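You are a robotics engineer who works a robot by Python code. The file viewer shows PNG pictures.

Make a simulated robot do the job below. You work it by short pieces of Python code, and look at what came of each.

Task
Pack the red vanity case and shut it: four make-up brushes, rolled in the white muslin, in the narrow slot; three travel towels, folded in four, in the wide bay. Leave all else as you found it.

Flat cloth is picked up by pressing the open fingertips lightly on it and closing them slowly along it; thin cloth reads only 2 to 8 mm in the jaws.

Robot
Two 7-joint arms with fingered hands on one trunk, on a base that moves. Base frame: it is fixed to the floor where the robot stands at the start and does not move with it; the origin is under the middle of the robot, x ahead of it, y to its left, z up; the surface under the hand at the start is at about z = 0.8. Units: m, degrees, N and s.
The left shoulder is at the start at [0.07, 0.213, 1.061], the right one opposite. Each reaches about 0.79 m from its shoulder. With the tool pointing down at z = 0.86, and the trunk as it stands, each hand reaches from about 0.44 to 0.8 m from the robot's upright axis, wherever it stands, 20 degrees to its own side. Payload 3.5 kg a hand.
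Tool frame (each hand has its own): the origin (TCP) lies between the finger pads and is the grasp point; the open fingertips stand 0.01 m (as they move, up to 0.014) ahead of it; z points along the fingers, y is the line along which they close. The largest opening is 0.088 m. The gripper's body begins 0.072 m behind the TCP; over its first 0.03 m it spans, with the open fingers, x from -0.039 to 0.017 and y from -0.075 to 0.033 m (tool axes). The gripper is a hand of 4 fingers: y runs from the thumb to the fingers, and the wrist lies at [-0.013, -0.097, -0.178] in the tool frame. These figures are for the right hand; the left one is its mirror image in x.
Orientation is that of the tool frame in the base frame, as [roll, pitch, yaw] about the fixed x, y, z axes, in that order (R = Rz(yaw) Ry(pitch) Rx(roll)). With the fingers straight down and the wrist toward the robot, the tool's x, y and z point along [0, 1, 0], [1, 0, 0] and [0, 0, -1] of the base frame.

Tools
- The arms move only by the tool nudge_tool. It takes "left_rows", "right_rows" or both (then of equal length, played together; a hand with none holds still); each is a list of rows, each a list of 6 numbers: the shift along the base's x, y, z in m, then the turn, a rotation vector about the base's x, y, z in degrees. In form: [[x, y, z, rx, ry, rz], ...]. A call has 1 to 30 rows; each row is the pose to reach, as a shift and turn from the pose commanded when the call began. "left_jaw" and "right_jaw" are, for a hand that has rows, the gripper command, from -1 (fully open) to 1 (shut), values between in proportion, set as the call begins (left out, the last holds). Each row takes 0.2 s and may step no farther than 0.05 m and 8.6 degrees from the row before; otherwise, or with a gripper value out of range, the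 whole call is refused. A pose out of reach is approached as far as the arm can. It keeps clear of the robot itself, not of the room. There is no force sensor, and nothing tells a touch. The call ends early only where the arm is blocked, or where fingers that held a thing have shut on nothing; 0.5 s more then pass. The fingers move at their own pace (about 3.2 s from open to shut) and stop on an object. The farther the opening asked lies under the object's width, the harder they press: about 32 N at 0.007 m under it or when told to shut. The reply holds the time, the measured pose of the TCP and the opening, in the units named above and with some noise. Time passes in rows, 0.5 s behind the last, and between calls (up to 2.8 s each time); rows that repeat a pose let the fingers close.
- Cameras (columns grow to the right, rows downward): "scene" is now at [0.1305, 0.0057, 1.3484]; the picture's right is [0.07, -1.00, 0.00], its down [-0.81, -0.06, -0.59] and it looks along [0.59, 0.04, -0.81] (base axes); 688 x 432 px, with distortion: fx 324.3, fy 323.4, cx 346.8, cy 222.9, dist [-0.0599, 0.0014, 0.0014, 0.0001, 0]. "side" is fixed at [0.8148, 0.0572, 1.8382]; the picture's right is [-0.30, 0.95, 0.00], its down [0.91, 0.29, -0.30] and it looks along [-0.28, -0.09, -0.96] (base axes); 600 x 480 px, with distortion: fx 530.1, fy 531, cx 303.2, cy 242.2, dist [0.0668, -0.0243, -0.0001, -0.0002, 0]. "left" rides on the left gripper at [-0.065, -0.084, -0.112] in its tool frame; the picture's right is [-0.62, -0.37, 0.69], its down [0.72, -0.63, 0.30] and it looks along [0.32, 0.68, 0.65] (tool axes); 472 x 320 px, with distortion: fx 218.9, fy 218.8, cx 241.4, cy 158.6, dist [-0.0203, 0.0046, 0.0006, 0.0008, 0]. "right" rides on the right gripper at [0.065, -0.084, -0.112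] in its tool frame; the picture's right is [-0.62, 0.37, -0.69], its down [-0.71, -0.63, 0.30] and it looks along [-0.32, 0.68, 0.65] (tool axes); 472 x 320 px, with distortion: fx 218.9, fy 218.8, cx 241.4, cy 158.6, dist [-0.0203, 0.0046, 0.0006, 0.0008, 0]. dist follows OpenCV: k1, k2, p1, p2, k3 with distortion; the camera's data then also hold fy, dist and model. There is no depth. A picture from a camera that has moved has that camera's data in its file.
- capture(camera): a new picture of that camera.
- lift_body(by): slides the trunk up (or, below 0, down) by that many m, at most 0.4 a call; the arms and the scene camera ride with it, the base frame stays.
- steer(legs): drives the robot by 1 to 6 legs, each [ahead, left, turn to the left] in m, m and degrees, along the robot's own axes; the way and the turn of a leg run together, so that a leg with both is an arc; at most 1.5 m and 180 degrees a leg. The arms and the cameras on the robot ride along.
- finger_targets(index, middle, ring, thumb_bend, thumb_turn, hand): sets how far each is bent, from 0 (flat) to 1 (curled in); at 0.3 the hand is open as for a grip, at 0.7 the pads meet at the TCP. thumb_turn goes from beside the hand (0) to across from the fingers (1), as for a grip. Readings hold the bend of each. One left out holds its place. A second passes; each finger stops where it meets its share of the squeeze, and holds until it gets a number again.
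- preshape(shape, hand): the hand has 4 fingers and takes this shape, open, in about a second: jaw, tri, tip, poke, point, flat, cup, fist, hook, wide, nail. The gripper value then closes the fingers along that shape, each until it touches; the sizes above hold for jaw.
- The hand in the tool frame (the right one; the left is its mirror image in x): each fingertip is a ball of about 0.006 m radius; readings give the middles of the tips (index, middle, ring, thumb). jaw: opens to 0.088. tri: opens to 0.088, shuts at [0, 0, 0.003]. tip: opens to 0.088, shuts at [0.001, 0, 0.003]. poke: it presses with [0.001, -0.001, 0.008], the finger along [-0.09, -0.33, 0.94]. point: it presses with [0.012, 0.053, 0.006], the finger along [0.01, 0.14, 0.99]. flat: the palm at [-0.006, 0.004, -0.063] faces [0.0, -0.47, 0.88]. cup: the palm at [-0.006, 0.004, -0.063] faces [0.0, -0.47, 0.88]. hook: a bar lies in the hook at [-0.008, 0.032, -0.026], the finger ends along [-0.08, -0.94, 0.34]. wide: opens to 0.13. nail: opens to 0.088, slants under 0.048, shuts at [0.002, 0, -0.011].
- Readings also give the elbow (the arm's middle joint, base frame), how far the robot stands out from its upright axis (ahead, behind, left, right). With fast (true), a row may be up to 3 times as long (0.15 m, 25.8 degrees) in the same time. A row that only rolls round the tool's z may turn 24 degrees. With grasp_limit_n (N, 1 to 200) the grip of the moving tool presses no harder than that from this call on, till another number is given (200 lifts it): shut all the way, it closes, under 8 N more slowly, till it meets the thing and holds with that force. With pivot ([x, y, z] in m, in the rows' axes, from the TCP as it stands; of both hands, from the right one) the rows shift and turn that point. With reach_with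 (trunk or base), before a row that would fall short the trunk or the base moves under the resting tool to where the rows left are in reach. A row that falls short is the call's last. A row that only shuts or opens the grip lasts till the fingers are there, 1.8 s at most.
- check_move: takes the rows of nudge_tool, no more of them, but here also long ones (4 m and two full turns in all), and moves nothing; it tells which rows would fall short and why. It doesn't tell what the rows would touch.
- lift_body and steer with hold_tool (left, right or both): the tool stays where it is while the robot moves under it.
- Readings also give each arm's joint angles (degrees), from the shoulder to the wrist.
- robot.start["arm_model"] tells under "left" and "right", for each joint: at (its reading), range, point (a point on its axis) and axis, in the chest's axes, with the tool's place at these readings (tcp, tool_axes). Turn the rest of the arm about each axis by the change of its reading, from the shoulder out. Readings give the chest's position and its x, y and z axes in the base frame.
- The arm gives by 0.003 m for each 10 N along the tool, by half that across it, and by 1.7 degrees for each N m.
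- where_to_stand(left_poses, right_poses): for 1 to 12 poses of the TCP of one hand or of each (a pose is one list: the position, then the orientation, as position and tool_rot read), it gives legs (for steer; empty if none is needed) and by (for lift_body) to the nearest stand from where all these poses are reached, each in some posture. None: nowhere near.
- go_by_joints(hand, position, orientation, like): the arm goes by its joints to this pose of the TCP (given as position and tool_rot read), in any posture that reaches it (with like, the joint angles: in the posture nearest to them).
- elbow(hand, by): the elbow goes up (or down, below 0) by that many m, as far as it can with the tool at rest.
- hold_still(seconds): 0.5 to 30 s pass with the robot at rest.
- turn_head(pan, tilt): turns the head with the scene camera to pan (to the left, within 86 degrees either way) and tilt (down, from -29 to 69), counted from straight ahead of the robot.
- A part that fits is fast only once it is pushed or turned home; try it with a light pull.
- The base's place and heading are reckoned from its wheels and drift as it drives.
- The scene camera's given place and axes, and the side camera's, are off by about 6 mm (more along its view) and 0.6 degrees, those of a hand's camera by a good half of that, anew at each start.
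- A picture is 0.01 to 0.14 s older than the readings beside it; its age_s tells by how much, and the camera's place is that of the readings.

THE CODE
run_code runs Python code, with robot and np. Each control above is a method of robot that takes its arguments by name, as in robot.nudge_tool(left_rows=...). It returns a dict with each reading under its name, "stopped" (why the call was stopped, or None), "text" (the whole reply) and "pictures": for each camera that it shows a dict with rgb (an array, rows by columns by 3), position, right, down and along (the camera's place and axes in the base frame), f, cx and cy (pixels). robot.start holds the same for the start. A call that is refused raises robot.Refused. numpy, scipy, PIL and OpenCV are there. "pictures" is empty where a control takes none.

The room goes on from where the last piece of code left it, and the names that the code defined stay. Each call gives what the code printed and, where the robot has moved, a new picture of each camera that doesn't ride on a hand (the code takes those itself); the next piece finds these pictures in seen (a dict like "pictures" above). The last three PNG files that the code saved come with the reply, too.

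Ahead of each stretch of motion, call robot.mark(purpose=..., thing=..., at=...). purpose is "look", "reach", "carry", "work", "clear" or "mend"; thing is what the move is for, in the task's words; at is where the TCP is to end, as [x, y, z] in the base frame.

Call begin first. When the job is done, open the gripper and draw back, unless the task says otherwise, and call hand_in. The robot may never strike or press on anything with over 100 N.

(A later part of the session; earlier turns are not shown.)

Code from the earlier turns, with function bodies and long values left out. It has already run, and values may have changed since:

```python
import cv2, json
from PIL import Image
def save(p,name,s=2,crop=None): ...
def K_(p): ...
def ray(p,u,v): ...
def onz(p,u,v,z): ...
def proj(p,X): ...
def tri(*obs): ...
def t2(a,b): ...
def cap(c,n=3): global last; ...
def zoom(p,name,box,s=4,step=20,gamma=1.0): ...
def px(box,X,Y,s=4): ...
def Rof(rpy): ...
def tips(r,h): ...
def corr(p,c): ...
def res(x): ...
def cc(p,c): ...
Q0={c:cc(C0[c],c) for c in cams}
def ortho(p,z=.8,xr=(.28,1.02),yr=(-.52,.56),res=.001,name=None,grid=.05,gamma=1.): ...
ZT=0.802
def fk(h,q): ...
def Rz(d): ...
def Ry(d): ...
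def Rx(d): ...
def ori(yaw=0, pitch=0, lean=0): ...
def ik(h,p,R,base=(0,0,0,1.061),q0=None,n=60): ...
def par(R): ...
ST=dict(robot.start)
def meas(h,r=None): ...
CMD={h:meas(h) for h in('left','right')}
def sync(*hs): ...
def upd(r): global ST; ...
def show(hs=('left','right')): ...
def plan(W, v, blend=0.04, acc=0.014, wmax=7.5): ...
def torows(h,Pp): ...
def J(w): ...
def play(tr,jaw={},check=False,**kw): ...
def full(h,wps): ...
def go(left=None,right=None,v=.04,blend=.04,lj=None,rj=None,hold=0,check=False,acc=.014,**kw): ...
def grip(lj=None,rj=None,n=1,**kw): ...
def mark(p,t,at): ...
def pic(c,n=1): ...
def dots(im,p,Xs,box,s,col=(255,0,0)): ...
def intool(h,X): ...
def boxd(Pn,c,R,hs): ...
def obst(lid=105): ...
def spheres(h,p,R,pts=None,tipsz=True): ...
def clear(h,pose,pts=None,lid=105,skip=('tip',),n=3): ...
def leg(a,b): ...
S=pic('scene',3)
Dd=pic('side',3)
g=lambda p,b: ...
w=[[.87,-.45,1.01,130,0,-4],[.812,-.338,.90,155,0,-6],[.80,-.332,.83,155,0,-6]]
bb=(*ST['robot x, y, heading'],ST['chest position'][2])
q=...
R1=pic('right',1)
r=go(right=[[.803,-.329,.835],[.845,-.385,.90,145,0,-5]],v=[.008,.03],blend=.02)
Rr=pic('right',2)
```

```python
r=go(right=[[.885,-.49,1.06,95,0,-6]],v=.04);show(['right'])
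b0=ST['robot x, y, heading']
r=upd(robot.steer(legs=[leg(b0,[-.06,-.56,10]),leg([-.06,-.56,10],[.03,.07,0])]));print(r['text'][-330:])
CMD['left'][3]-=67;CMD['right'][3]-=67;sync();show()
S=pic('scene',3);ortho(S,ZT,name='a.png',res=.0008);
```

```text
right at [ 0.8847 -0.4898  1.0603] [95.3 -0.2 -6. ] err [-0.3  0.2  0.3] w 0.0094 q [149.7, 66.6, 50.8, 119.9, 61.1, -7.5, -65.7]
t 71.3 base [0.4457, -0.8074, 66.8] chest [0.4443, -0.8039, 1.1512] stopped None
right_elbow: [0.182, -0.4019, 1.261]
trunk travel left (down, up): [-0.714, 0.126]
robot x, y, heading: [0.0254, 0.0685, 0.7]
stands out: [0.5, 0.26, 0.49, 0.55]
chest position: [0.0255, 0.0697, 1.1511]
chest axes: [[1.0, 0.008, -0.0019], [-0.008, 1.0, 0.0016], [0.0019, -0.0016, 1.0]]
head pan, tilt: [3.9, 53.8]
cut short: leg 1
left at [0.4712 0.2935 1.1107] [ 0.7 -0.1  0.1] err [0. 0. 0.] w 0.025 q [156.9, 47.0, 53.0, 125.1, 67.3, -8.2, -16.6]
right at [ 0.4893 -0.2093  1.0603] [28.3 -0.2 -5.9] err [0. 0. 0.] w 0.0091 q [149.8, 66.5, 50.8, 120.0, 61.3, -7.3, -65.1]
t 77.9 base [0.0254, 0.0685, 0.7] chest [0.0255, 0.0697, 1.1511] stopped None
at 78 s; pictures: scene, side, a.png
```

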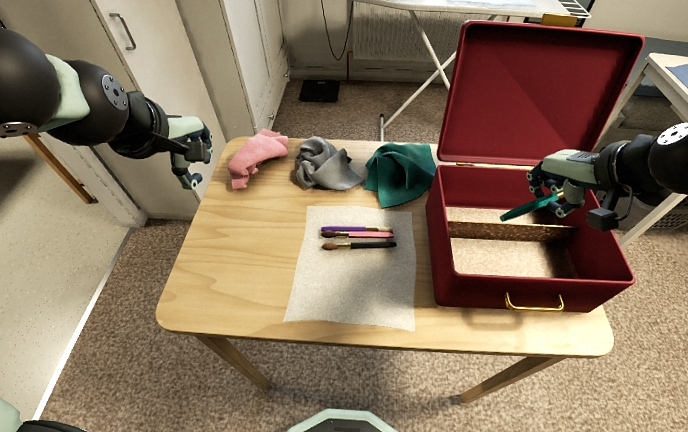

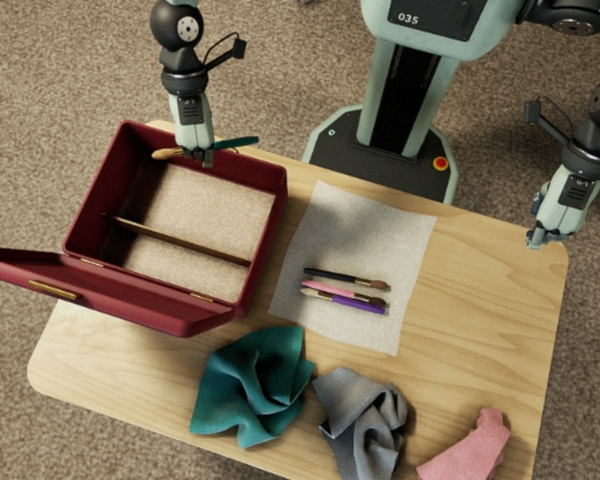

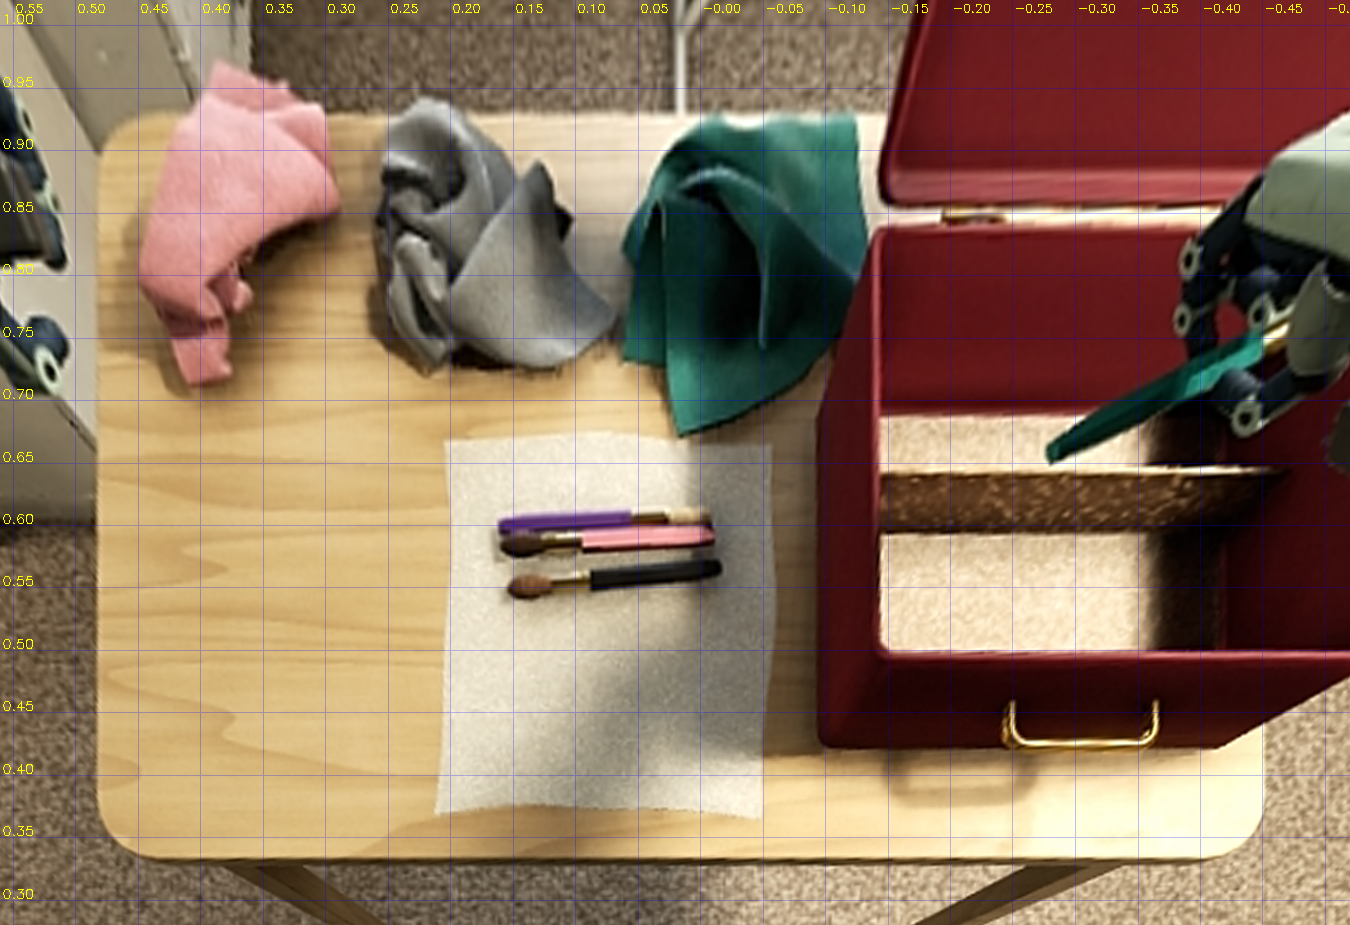

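```python
Dd=pic('side',3);ortho(Dd,.811,(.48,.70),(-.08,.23),.0003,'b.png',grid=.02)
w=[[.54,-.06,1.0,10,0,-6],[.565,.07,.88,3,0,-6],[.565,.073,.832,3,0,-6]]
go(right=w,check=True)
r=go(right=w,v=[.04,.04,.02],blend=.05);show(['right'])
Rr=pic('right',2);Dd2=pic('side',3);zoom(Rr,'a.png',(50,40,380,300),3);zoom(Dd2,'c.png',(285,245,410,320),8,step=10,gamma=.7);
```

```text
12 rows; every row is in reach
right fingertips at the last pose, as now bent (base frame): [[0.574, 0.08, 0.842], [0.563, 0.073, 0.88], [0.562, 0.06, 0.888], [0.551, 0.079, 0.843]]
right at [0.5655 0.0753 0.8317] [ 3.3  0.1 -6. ] err [ 0.5  2.3 -0.3] w 0.0091 q [104.1, -3.8, 51.6, 86.5, 55.4, 20.9, -3.5]
t 80.9 base [0.0255, 0.0687, 0.7] chest [0.0273, 0.0733, 1.1511] stopped None
at 81 s; pictures: scene, side, b.png, a.png, c.png
```

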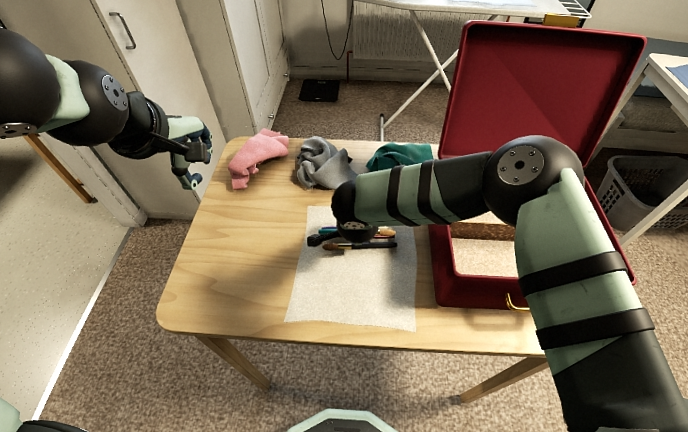

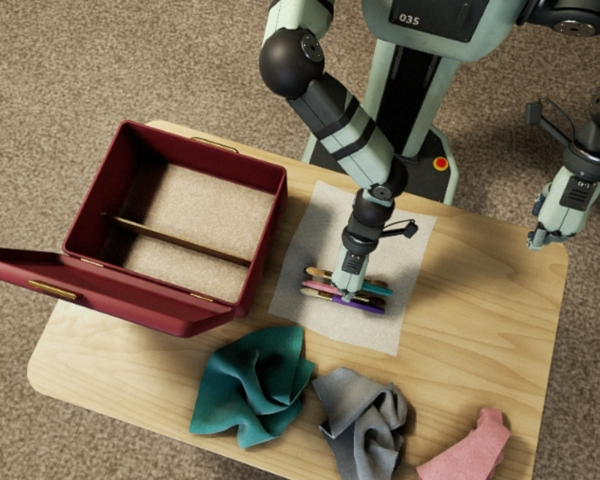

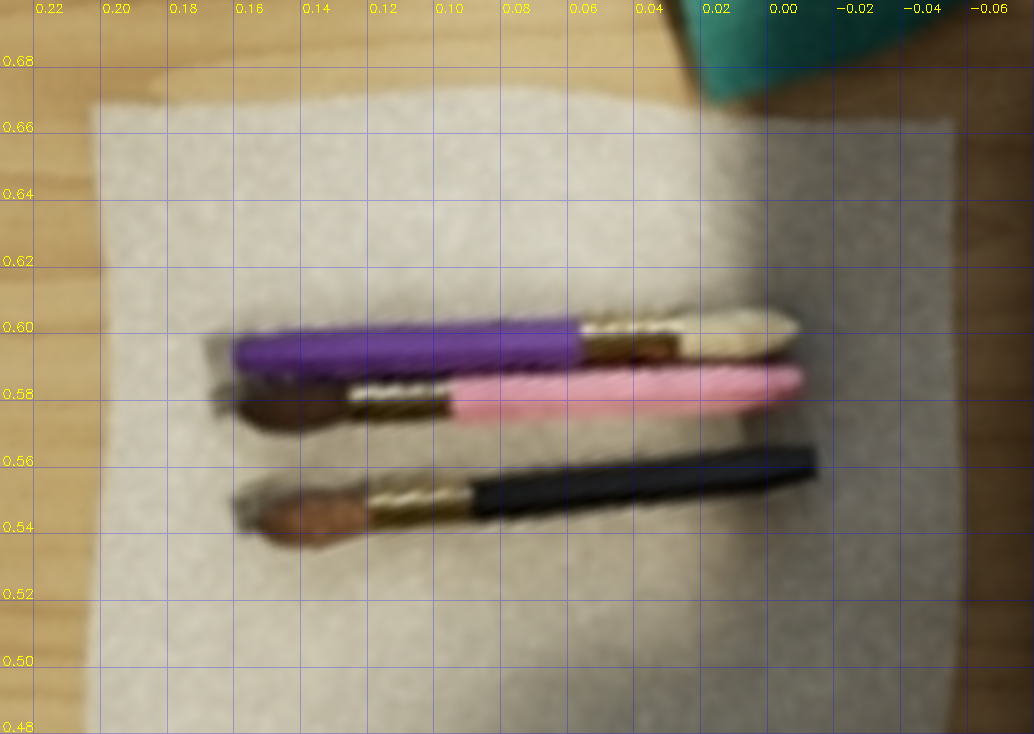

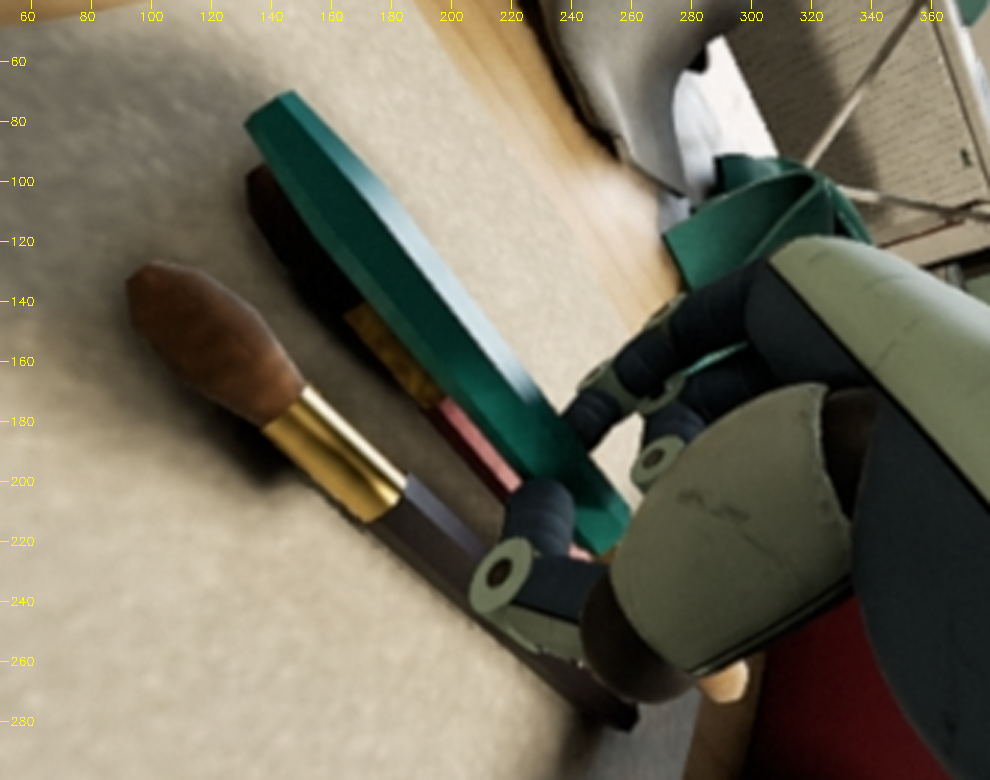

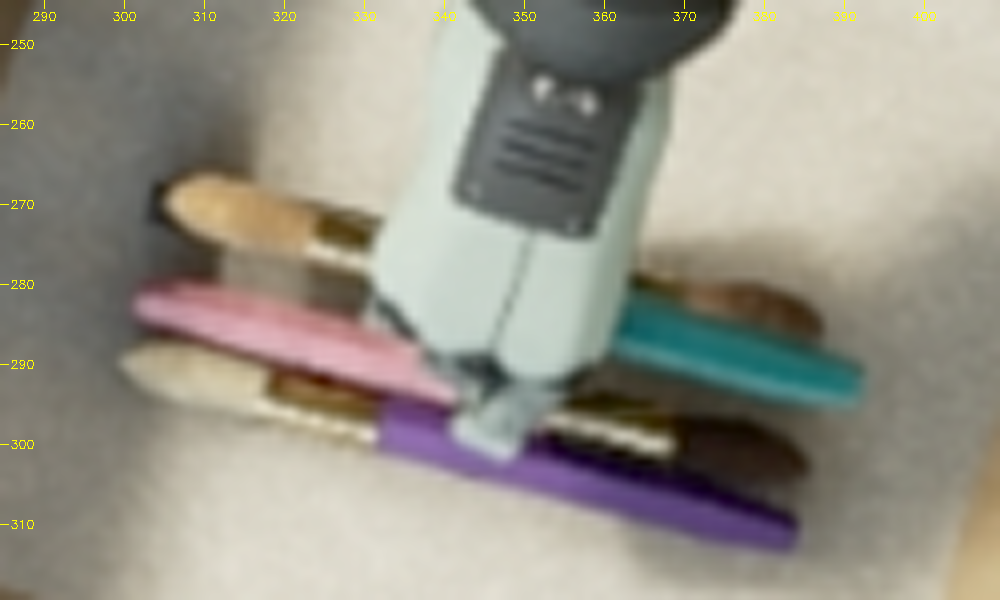

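```python
a=onz(Dd2,305,269.5,.843);b=onz(Dd2,392,292.5,.843);m=(a+b)/2;hd=np.degrees(np.arctan2(a[0]-b[0],b[1]-a[1]));print(m,hd)
c=CMD['right'];tg=[c[0]+.5675-m[0],c[1]+.073-m[1],.813,c[3]+4-hd,0,-6];print(tg)
r=go(right=[tg],v=.012)
mark('clear','teal make-up brush',[tg[0],tg[1],.86])
r=grip(rj=J(.022),n=1)
mark('reach','white muslin',[.64,-.02,.812])
wl=[[.50,.27,1.04],[.62,.19,.90,-5,0,0]];wr=[[tg[0],tg[1],.865],[.62,-.02,.875,-3,0,0]]
go(left=wl,right=wr,check=True)
r=go(left=wl,right=wr,v=[.04,.045],blend=.04)
r=upd(robot.preshape(shape='jaw',hand='left'));r=upd(robot.preshape(shape='jaw',hand='right'));show()
Dd=pic('side',2);ortho(Dd,.811,(.48,.72),(-.1,.25),.0004,'b.png',grid=.02)
Rr=pic('right',2);ortho(Rr,.804,(.48,.72),(-.1,.25),.0004,'a.png',grid=.02);
L=pic('left',2);ortho(L,.804,(.48,.72),(-.1,.25),.0004,'c.png',grid=.02);
```

```text
[0.56415445 0.07608485 0.843     ] 2.453844044388263
[np.float64(0.5683455520286212), np.float64(0.06991515331838084), 0.813, np.float64(4.546155955611737), 0, -6]
10 rows; every row is in reach
left fingertips at the last pose, as now bent (base frame): [[0.638, 0.188, 0.91], [0.618, 0.199, 0.938], [0.616, 0.213, 0.946], [0.601, 0.191, 0.91]]
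right fingertips at the last pose, as now bent (base frame): [[0.637, -0.017, 0.885], [0.617, -0.025, 0.915], [0.613, -0.039, 0.922], [0.602, -0.015, 0.887]]
left at [0.6205 0.1915 0.899 ] [-4.9  0.1 -0.1] err [ 0.5  1.5 -1. ] w 0.0811 q [114.3, 19.9, 47.5, 92.0, 40.3, 12.4, -23.8]
right at [ 0.621  -0.0178  0.8744] [-2.9 -0.2 -0.1] err [ 1.   2.2 -0.6] w 0.0855 q [109.7, 13.2, 49.4, 88.4, 47.1, 16.6, -11.8]
t 87.9 base [0.0255, 0.0687, 0.7] chest [0.0282, 0.0719, 1.1509] stopped None
at 90 s; pictures: scene, side, b.png, a.png, c.png
```

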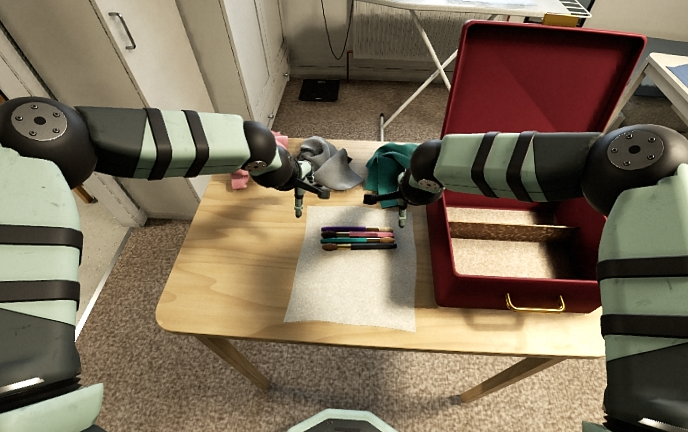

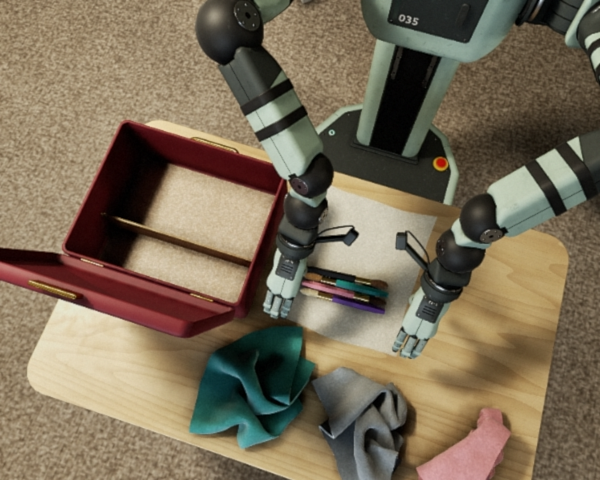

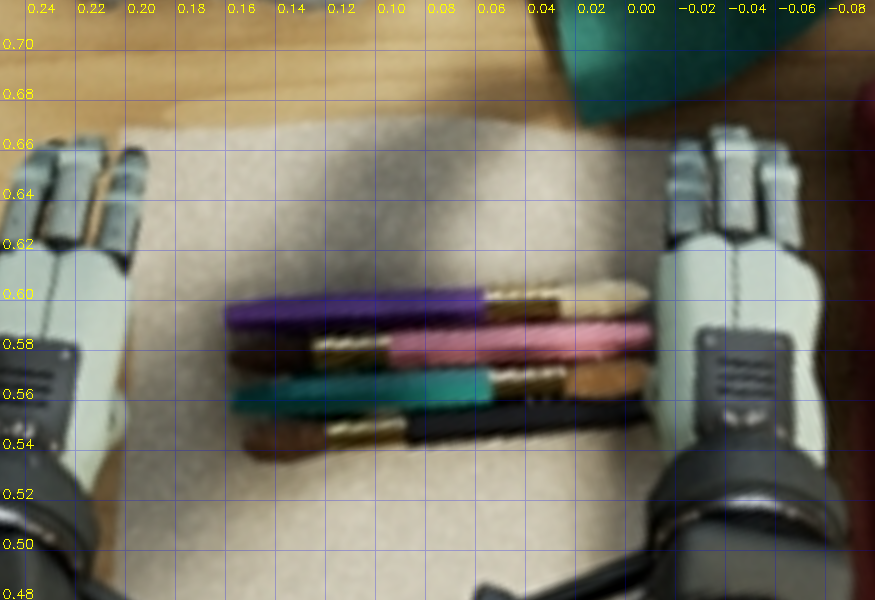

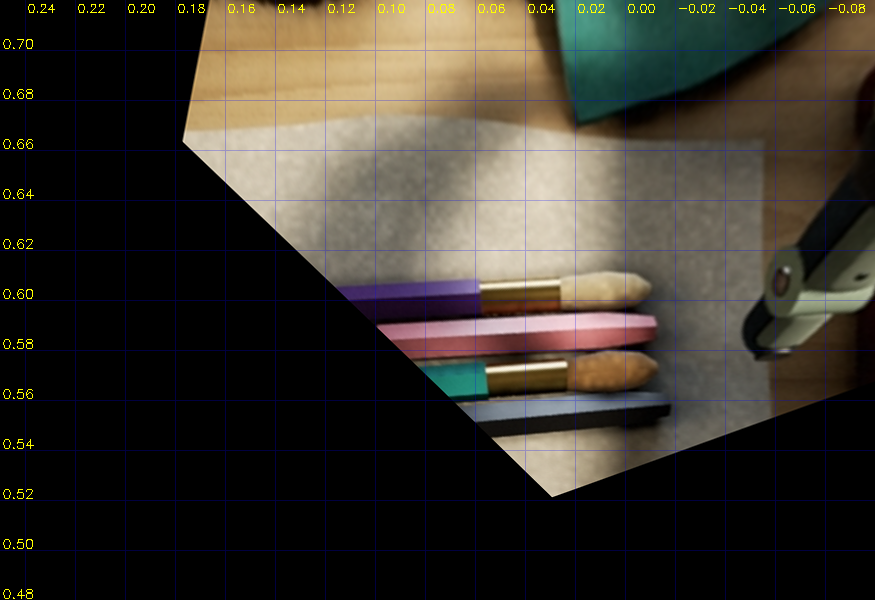

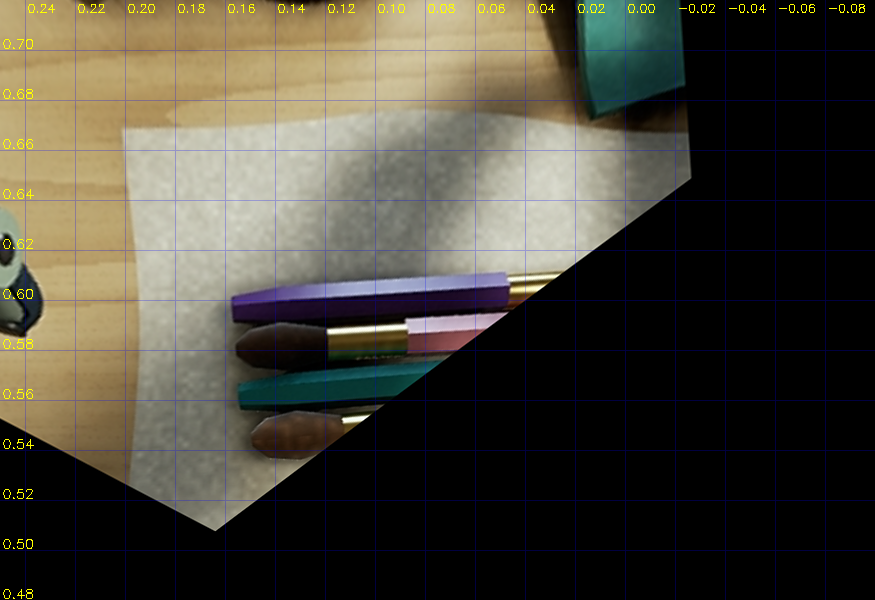

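```python
CMD['left'][:3]+=[.0005,.0015,-.0005];CMD['right'][:3]+=[.001,.002,-.0005]
wl=[[.644,.168,.835,-3,0,0],[.644,.168,.8115]];wr=[[.640,-.021,.833,0,0,0],[.640,-.021,.8115]]
go(left=wl,right=wr,check=True)
r=go(left=wl,right=wr,v=[.009,.008],blend=.01,lj=J(.026),rj=J(.026),grasp_limit_n=15);show()
print(ST['left_fingertips'],ST['right_fingertips'])
def hands(name='a.png',s=2.6,gamma=.9):
    global L,Rr
    L=pic('left',1);Rr=pic('right',1)
    Image.fromarray(np.concatenate([zoom(L,None,(150,40,420,300),s,gamma=gamma),zoom(Rr,None,(60,40,330,300),s,gamma=gamma)],1)).save(name)
hands()
```

```text
5 rows; every row is in reach
left fingertips at the last pose, as now bent (base frame): [[0.693, 0.16, 0.809], [0.694, 0.174, 0.808], [0.695, 0.188, 0.811], [0.594, 0.171, 0.81]]
right fingertips at the last pose, as now bent (base frame): [[0.687, -0.016, 0.809], [0.689, -0.03, 0.809], [0.69, -0.044, 0.812], [0.589, -0.021, 0.811]]
left at [0.6443 0.1677 0.8138] [-2.9 -0.2 -0.2] err [ 0.3 -0.3  2.3] w 0.0255 q [100.5, 11.4, 45.8, 76.9, 34.8, 15.2, -24.5]
right at [ 0.6386 -0.0217  0.8115] [-0.1  0.  -0.1] err [-1.4 -0.7  0. ] w 0.0265 q [101.2, 11.0, 44.9, 78.9, 37.3, 16.8, -19.1]
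t 95.3 base [0.0255, 0.0687, 0.7] chest [0.0274, 0.0718, 1.1491] stopped None
[[-0.0052, 0.0174, 0.0031], [0.0091, 0.0202, 0.0039], [0.0234, 0.0184, 0.0002], [0.0001, -0.02, 0.003]] [[0.0048, 0.0183, 0.003], [-0.0089, 0.0194, 0.0035], [-0.0228, 0.0193, 0.0], [-0.0006, -0.0194, 0.0022]]
at 95 s; pictures: scene, side, a.png
```

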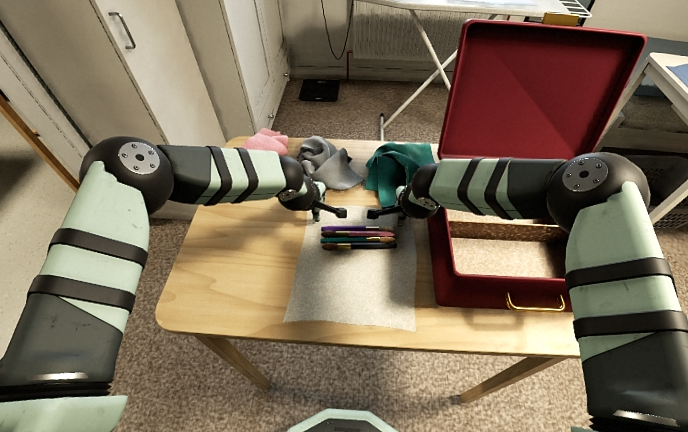

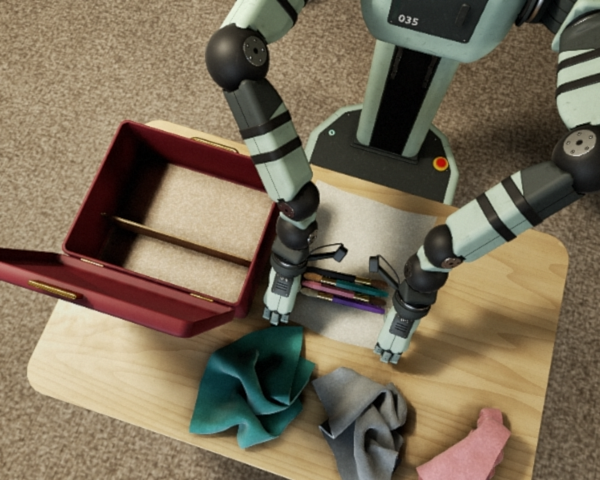

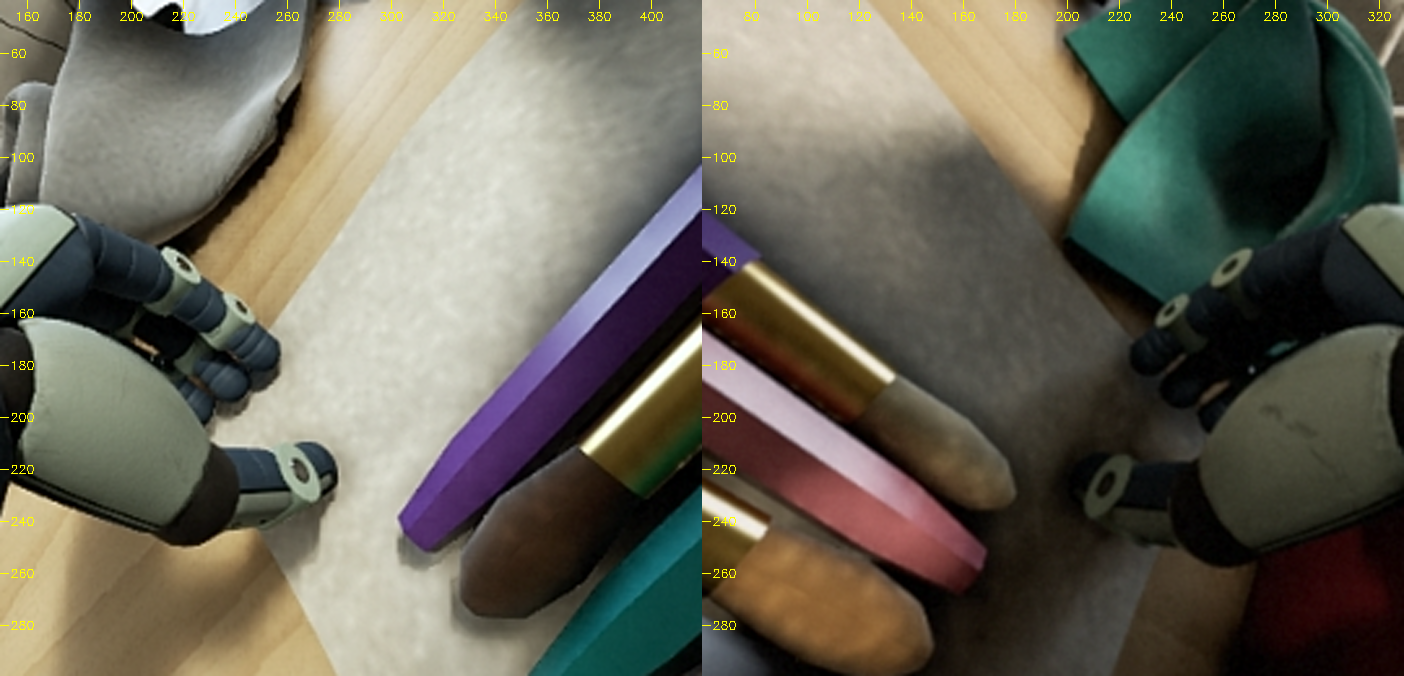

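```python
r=go(left=[[.644,.168,.8112]],right=[[.639,-.021,.8088]],v=.005);show()
r=grip(lj=1,rj=1,n=3);show();print(ST['left_fingertips'],ST['right_fingertips']);hands(gamma=.7)
```

```text
left at [0.6443 0.1677 0.8138] [-2.9 -0.3 -0.2] err [ 0.3 -0.3  2.6] w 0.0257 q [100.5, 11.4, 45.8, 77.0, 34.8, 15.3, -24.5]
right at [ 0.6383 -0.0217  0.8094] [-0.1  0.  -0.1] err [-0.7 -0.7  0.6] w 0.0265 q [100.9, 10.9, 44.8, 78.6, 37.1, 16.9, -19.2]
t 96.0 base [0.0255, 0.0687, 0.7] chest [0.0272, 0.0718, 1.1491] stopped None
left at [0.6437 0.1673 0.8129] [-2.9 -0.2 -0.2] err [-0.3 -0.7  1.7] w 0.0 q [100.4, 11.4, 45.7, 76.9, 34.8, 15.2, -24.5]
right at [ 0.6381 -0.0208  0.8097] [-0.1  0.  -0.1] err [-0.9  0.2  0.9] w 0.0 q [101.0, 10.8, 44.8, 78.7, 37.2, 17.0, -19.1]
t 98.5 base [0.0255, 0.0687, 0.7] chest [0.0273, 0.0719, 1.1491] stopped None
[[-0.0057, 0.0003, 0.0024], [0.0082, -0.0004, 0.003], [0.0231, -0.0013, 0.0005], [0.0006, 0.0031, 0.0008]] [[0.0065, -0.0023, 0.0018], [-0.0105, -0.001, 0.0029], [-0.0228, -0.0008, 0.0015], [-0.0006, 0.0008, 0.0016]]
at 99 s; pictures: scene, side, a.png
```

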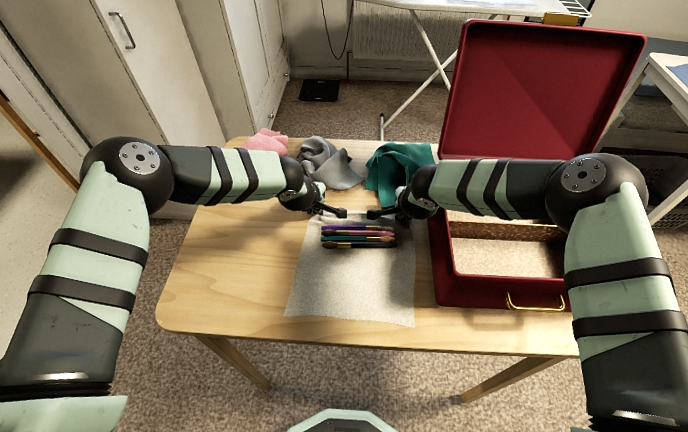

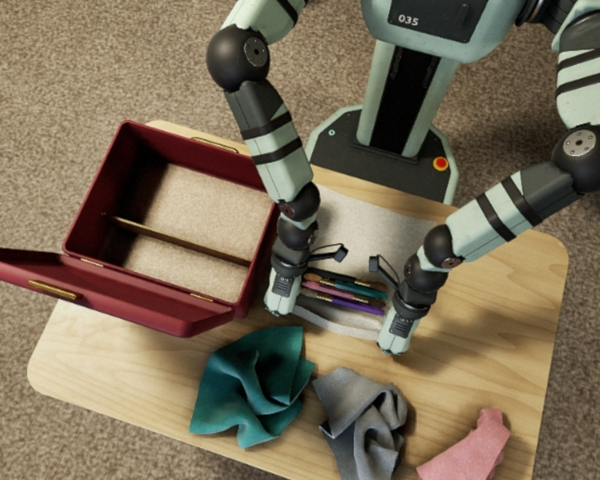

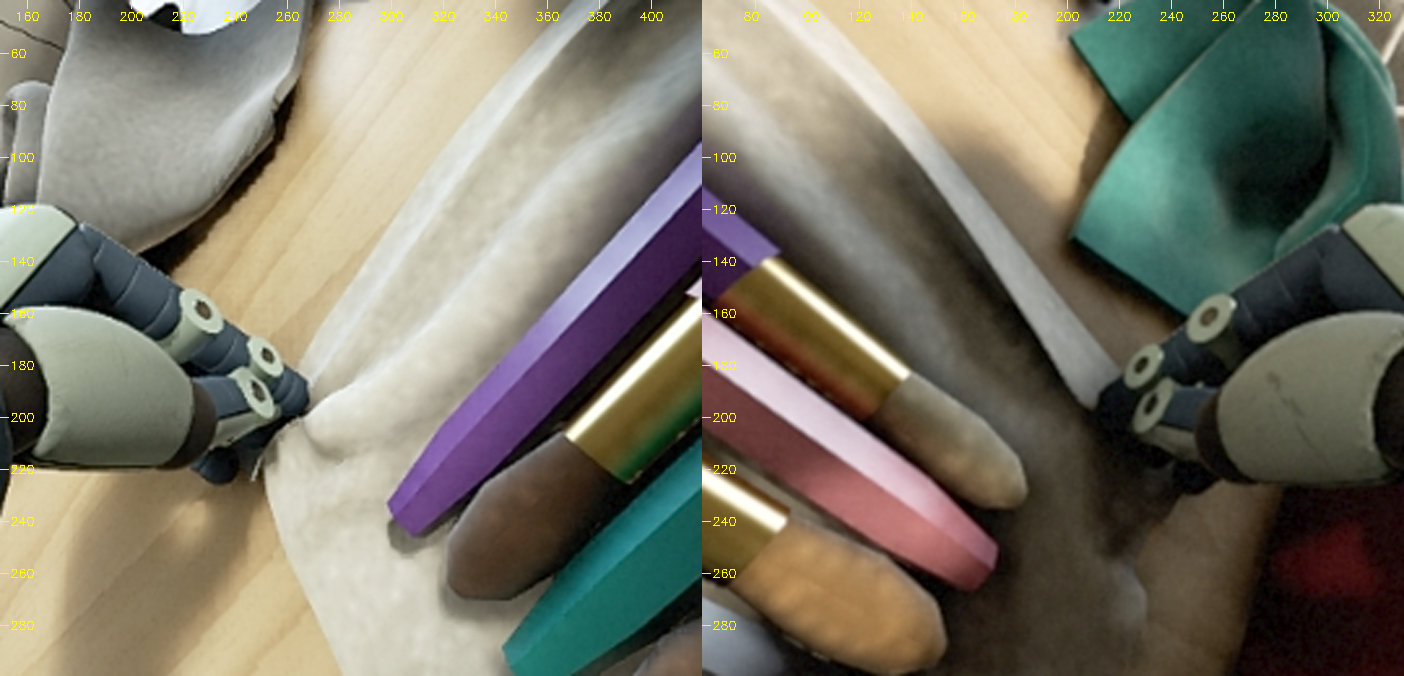

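```python
mark('work','white muslin',[.56,.073,.835])
r=go(left=[[.64,.168,.83],[.615,.168,.845]],right=[[.636,-.021,.828],[.613,-.021,.843]],v=.012,blend=.015);show();hands(gamma=.7)
```

```text
left at [0.6142 0.1675 0.845 ] [-2.9  0.  -0.2] err [-0.8 -0.5  0. ] w 0.0 q [106.7, 14.7, 47.1, 88.9, 39.3, 18.3, -19.7]
right at [ 0.6118 -0.021   0.8426] [-0.   0.  -0.1] err [-1.2  0.  -0.4] w 0.0 q [106.3, 14.6, 47.9, 89.6, 42.7, 20.0, -15.4]
t 100.2 base [0.0255, 0.0687, 0.7] chest [0.0282, 0.0719, 1.1504] stopped None
at 101 s; pictures: scene, side, a.png
```

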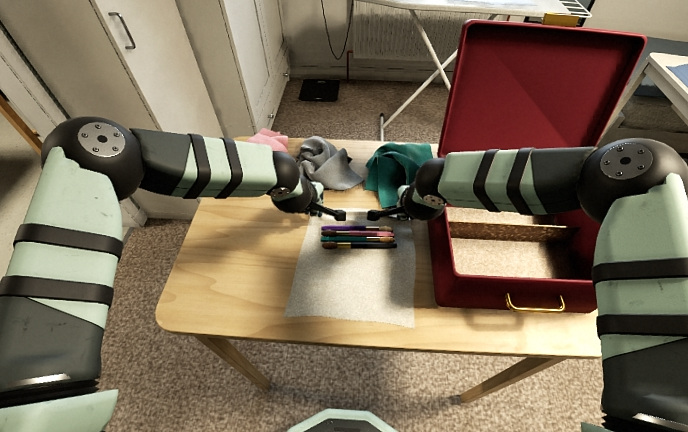

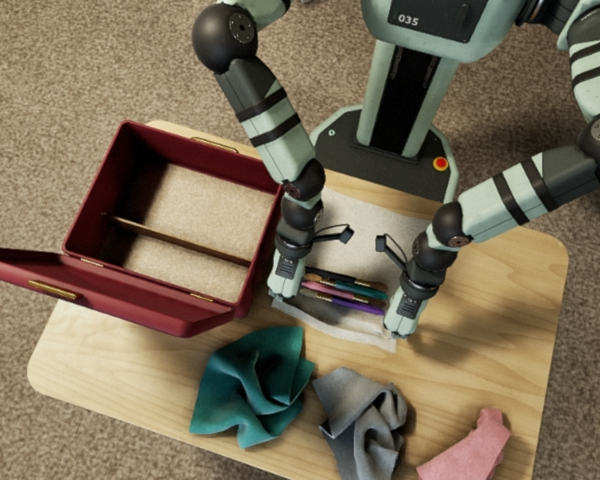

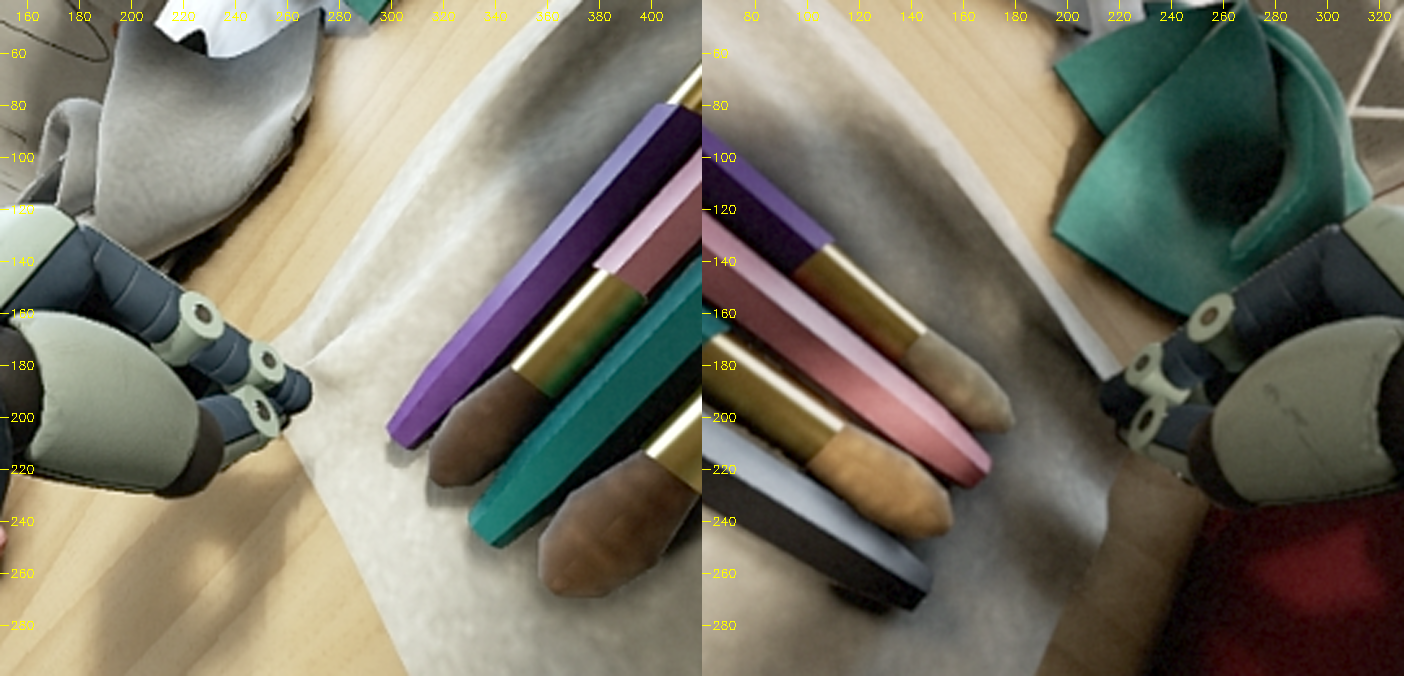

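```python
Dd=pic('side',4);zoom(Dd,'a.png',(255,250,425,370),7,step=10,gamma=.9)
L=pic('left',3);Rr=pic('right',3);zoom(L,'b.png',(200,0,472,300),4);zoom(Rr,'c.png',(0,0,280,300),4,gamma=.7);
```

```text
at 101 s; pictures: a.png, b.png, c.png
```

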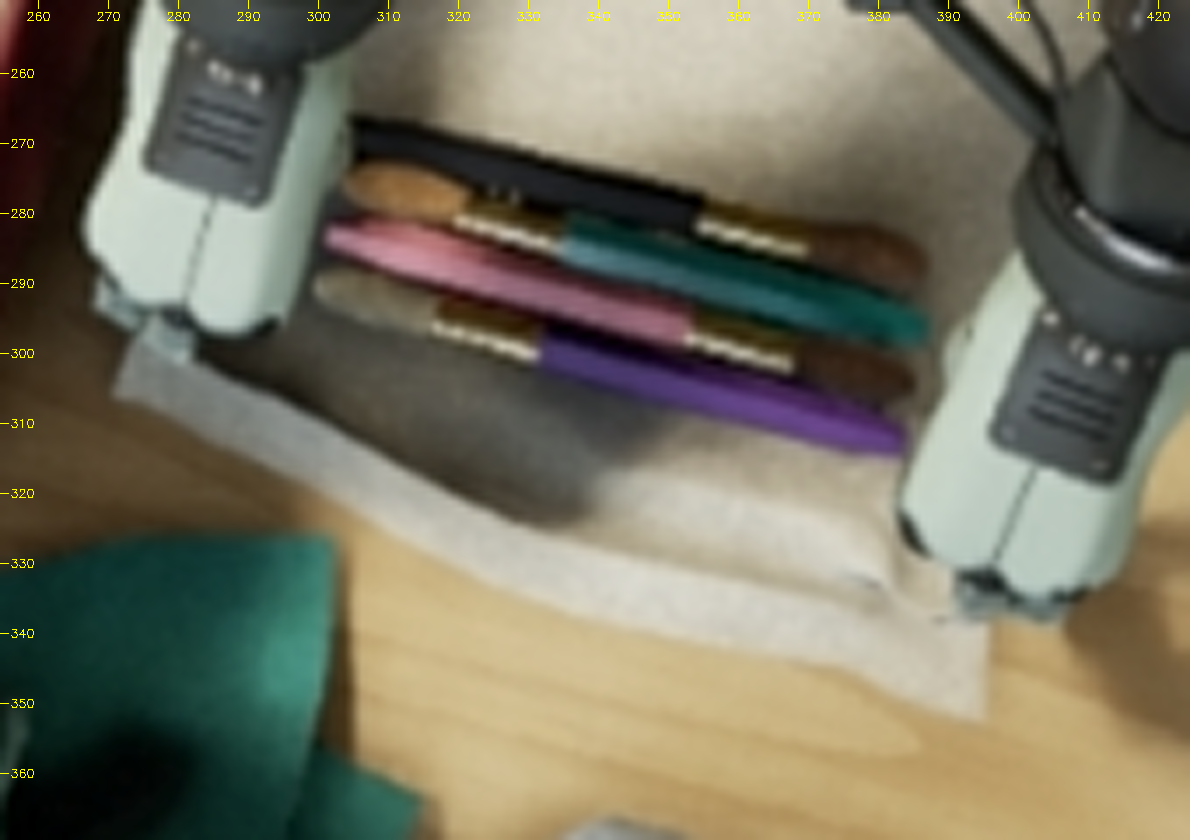

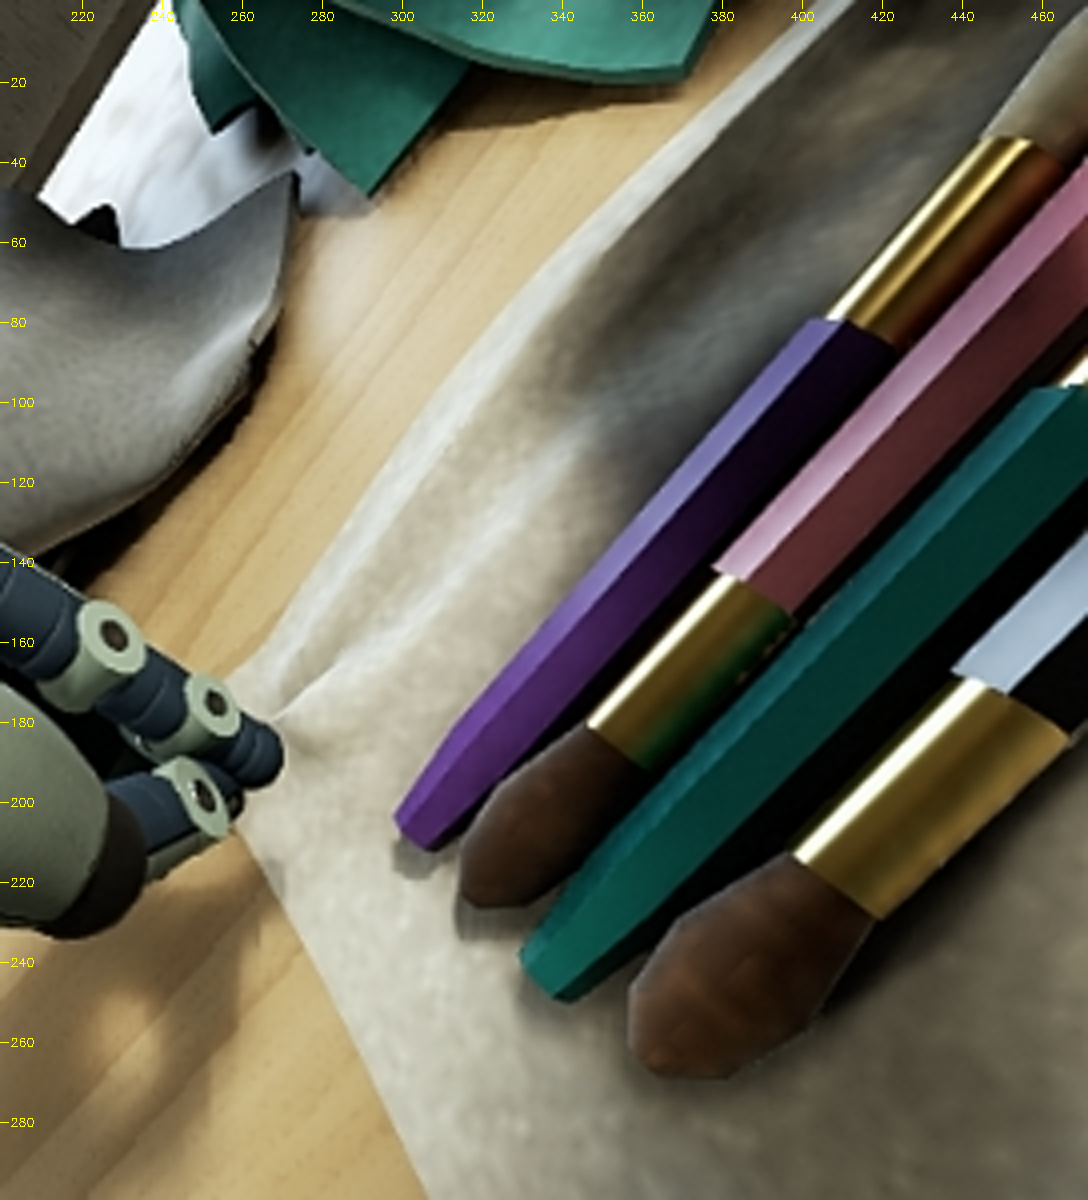

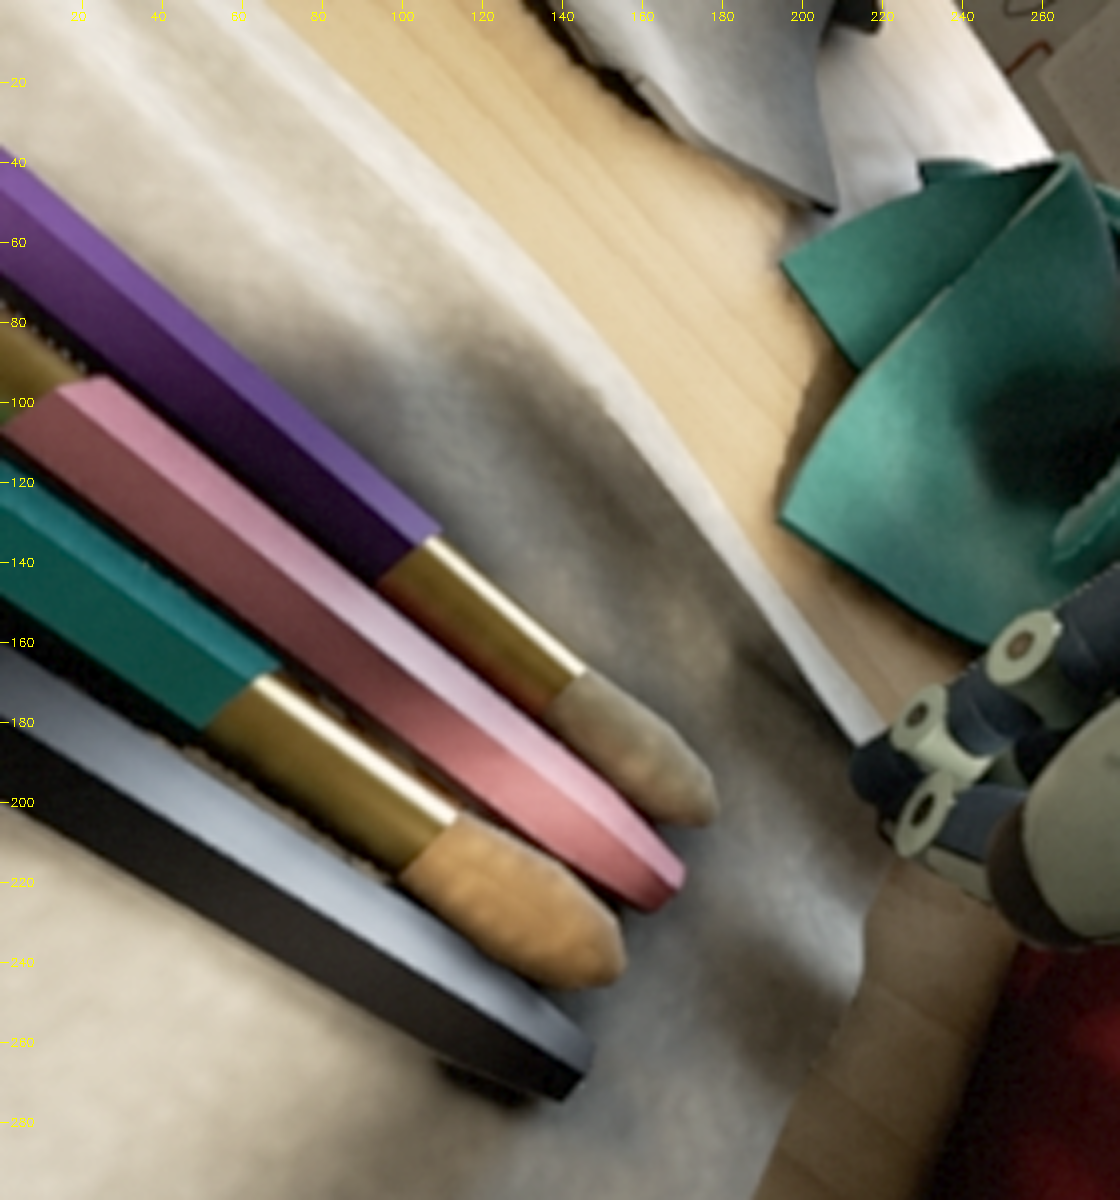

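```python
ims=[ortho(Dd,.804,(.55,.70),(-.08,.23),.0003,grid=.02),ortho(Rr,.804,(.55,.70),(-.08,.23),.0003,grid=.02,gamma=.7),ortho(L,.804,(.55,.70),(-.08,.23),.0003,grid=.02)]
Image.fromarray(np.concatenate(ims,0)).save('a.png')
```

```text
at 101 s; pictures: a.png
```

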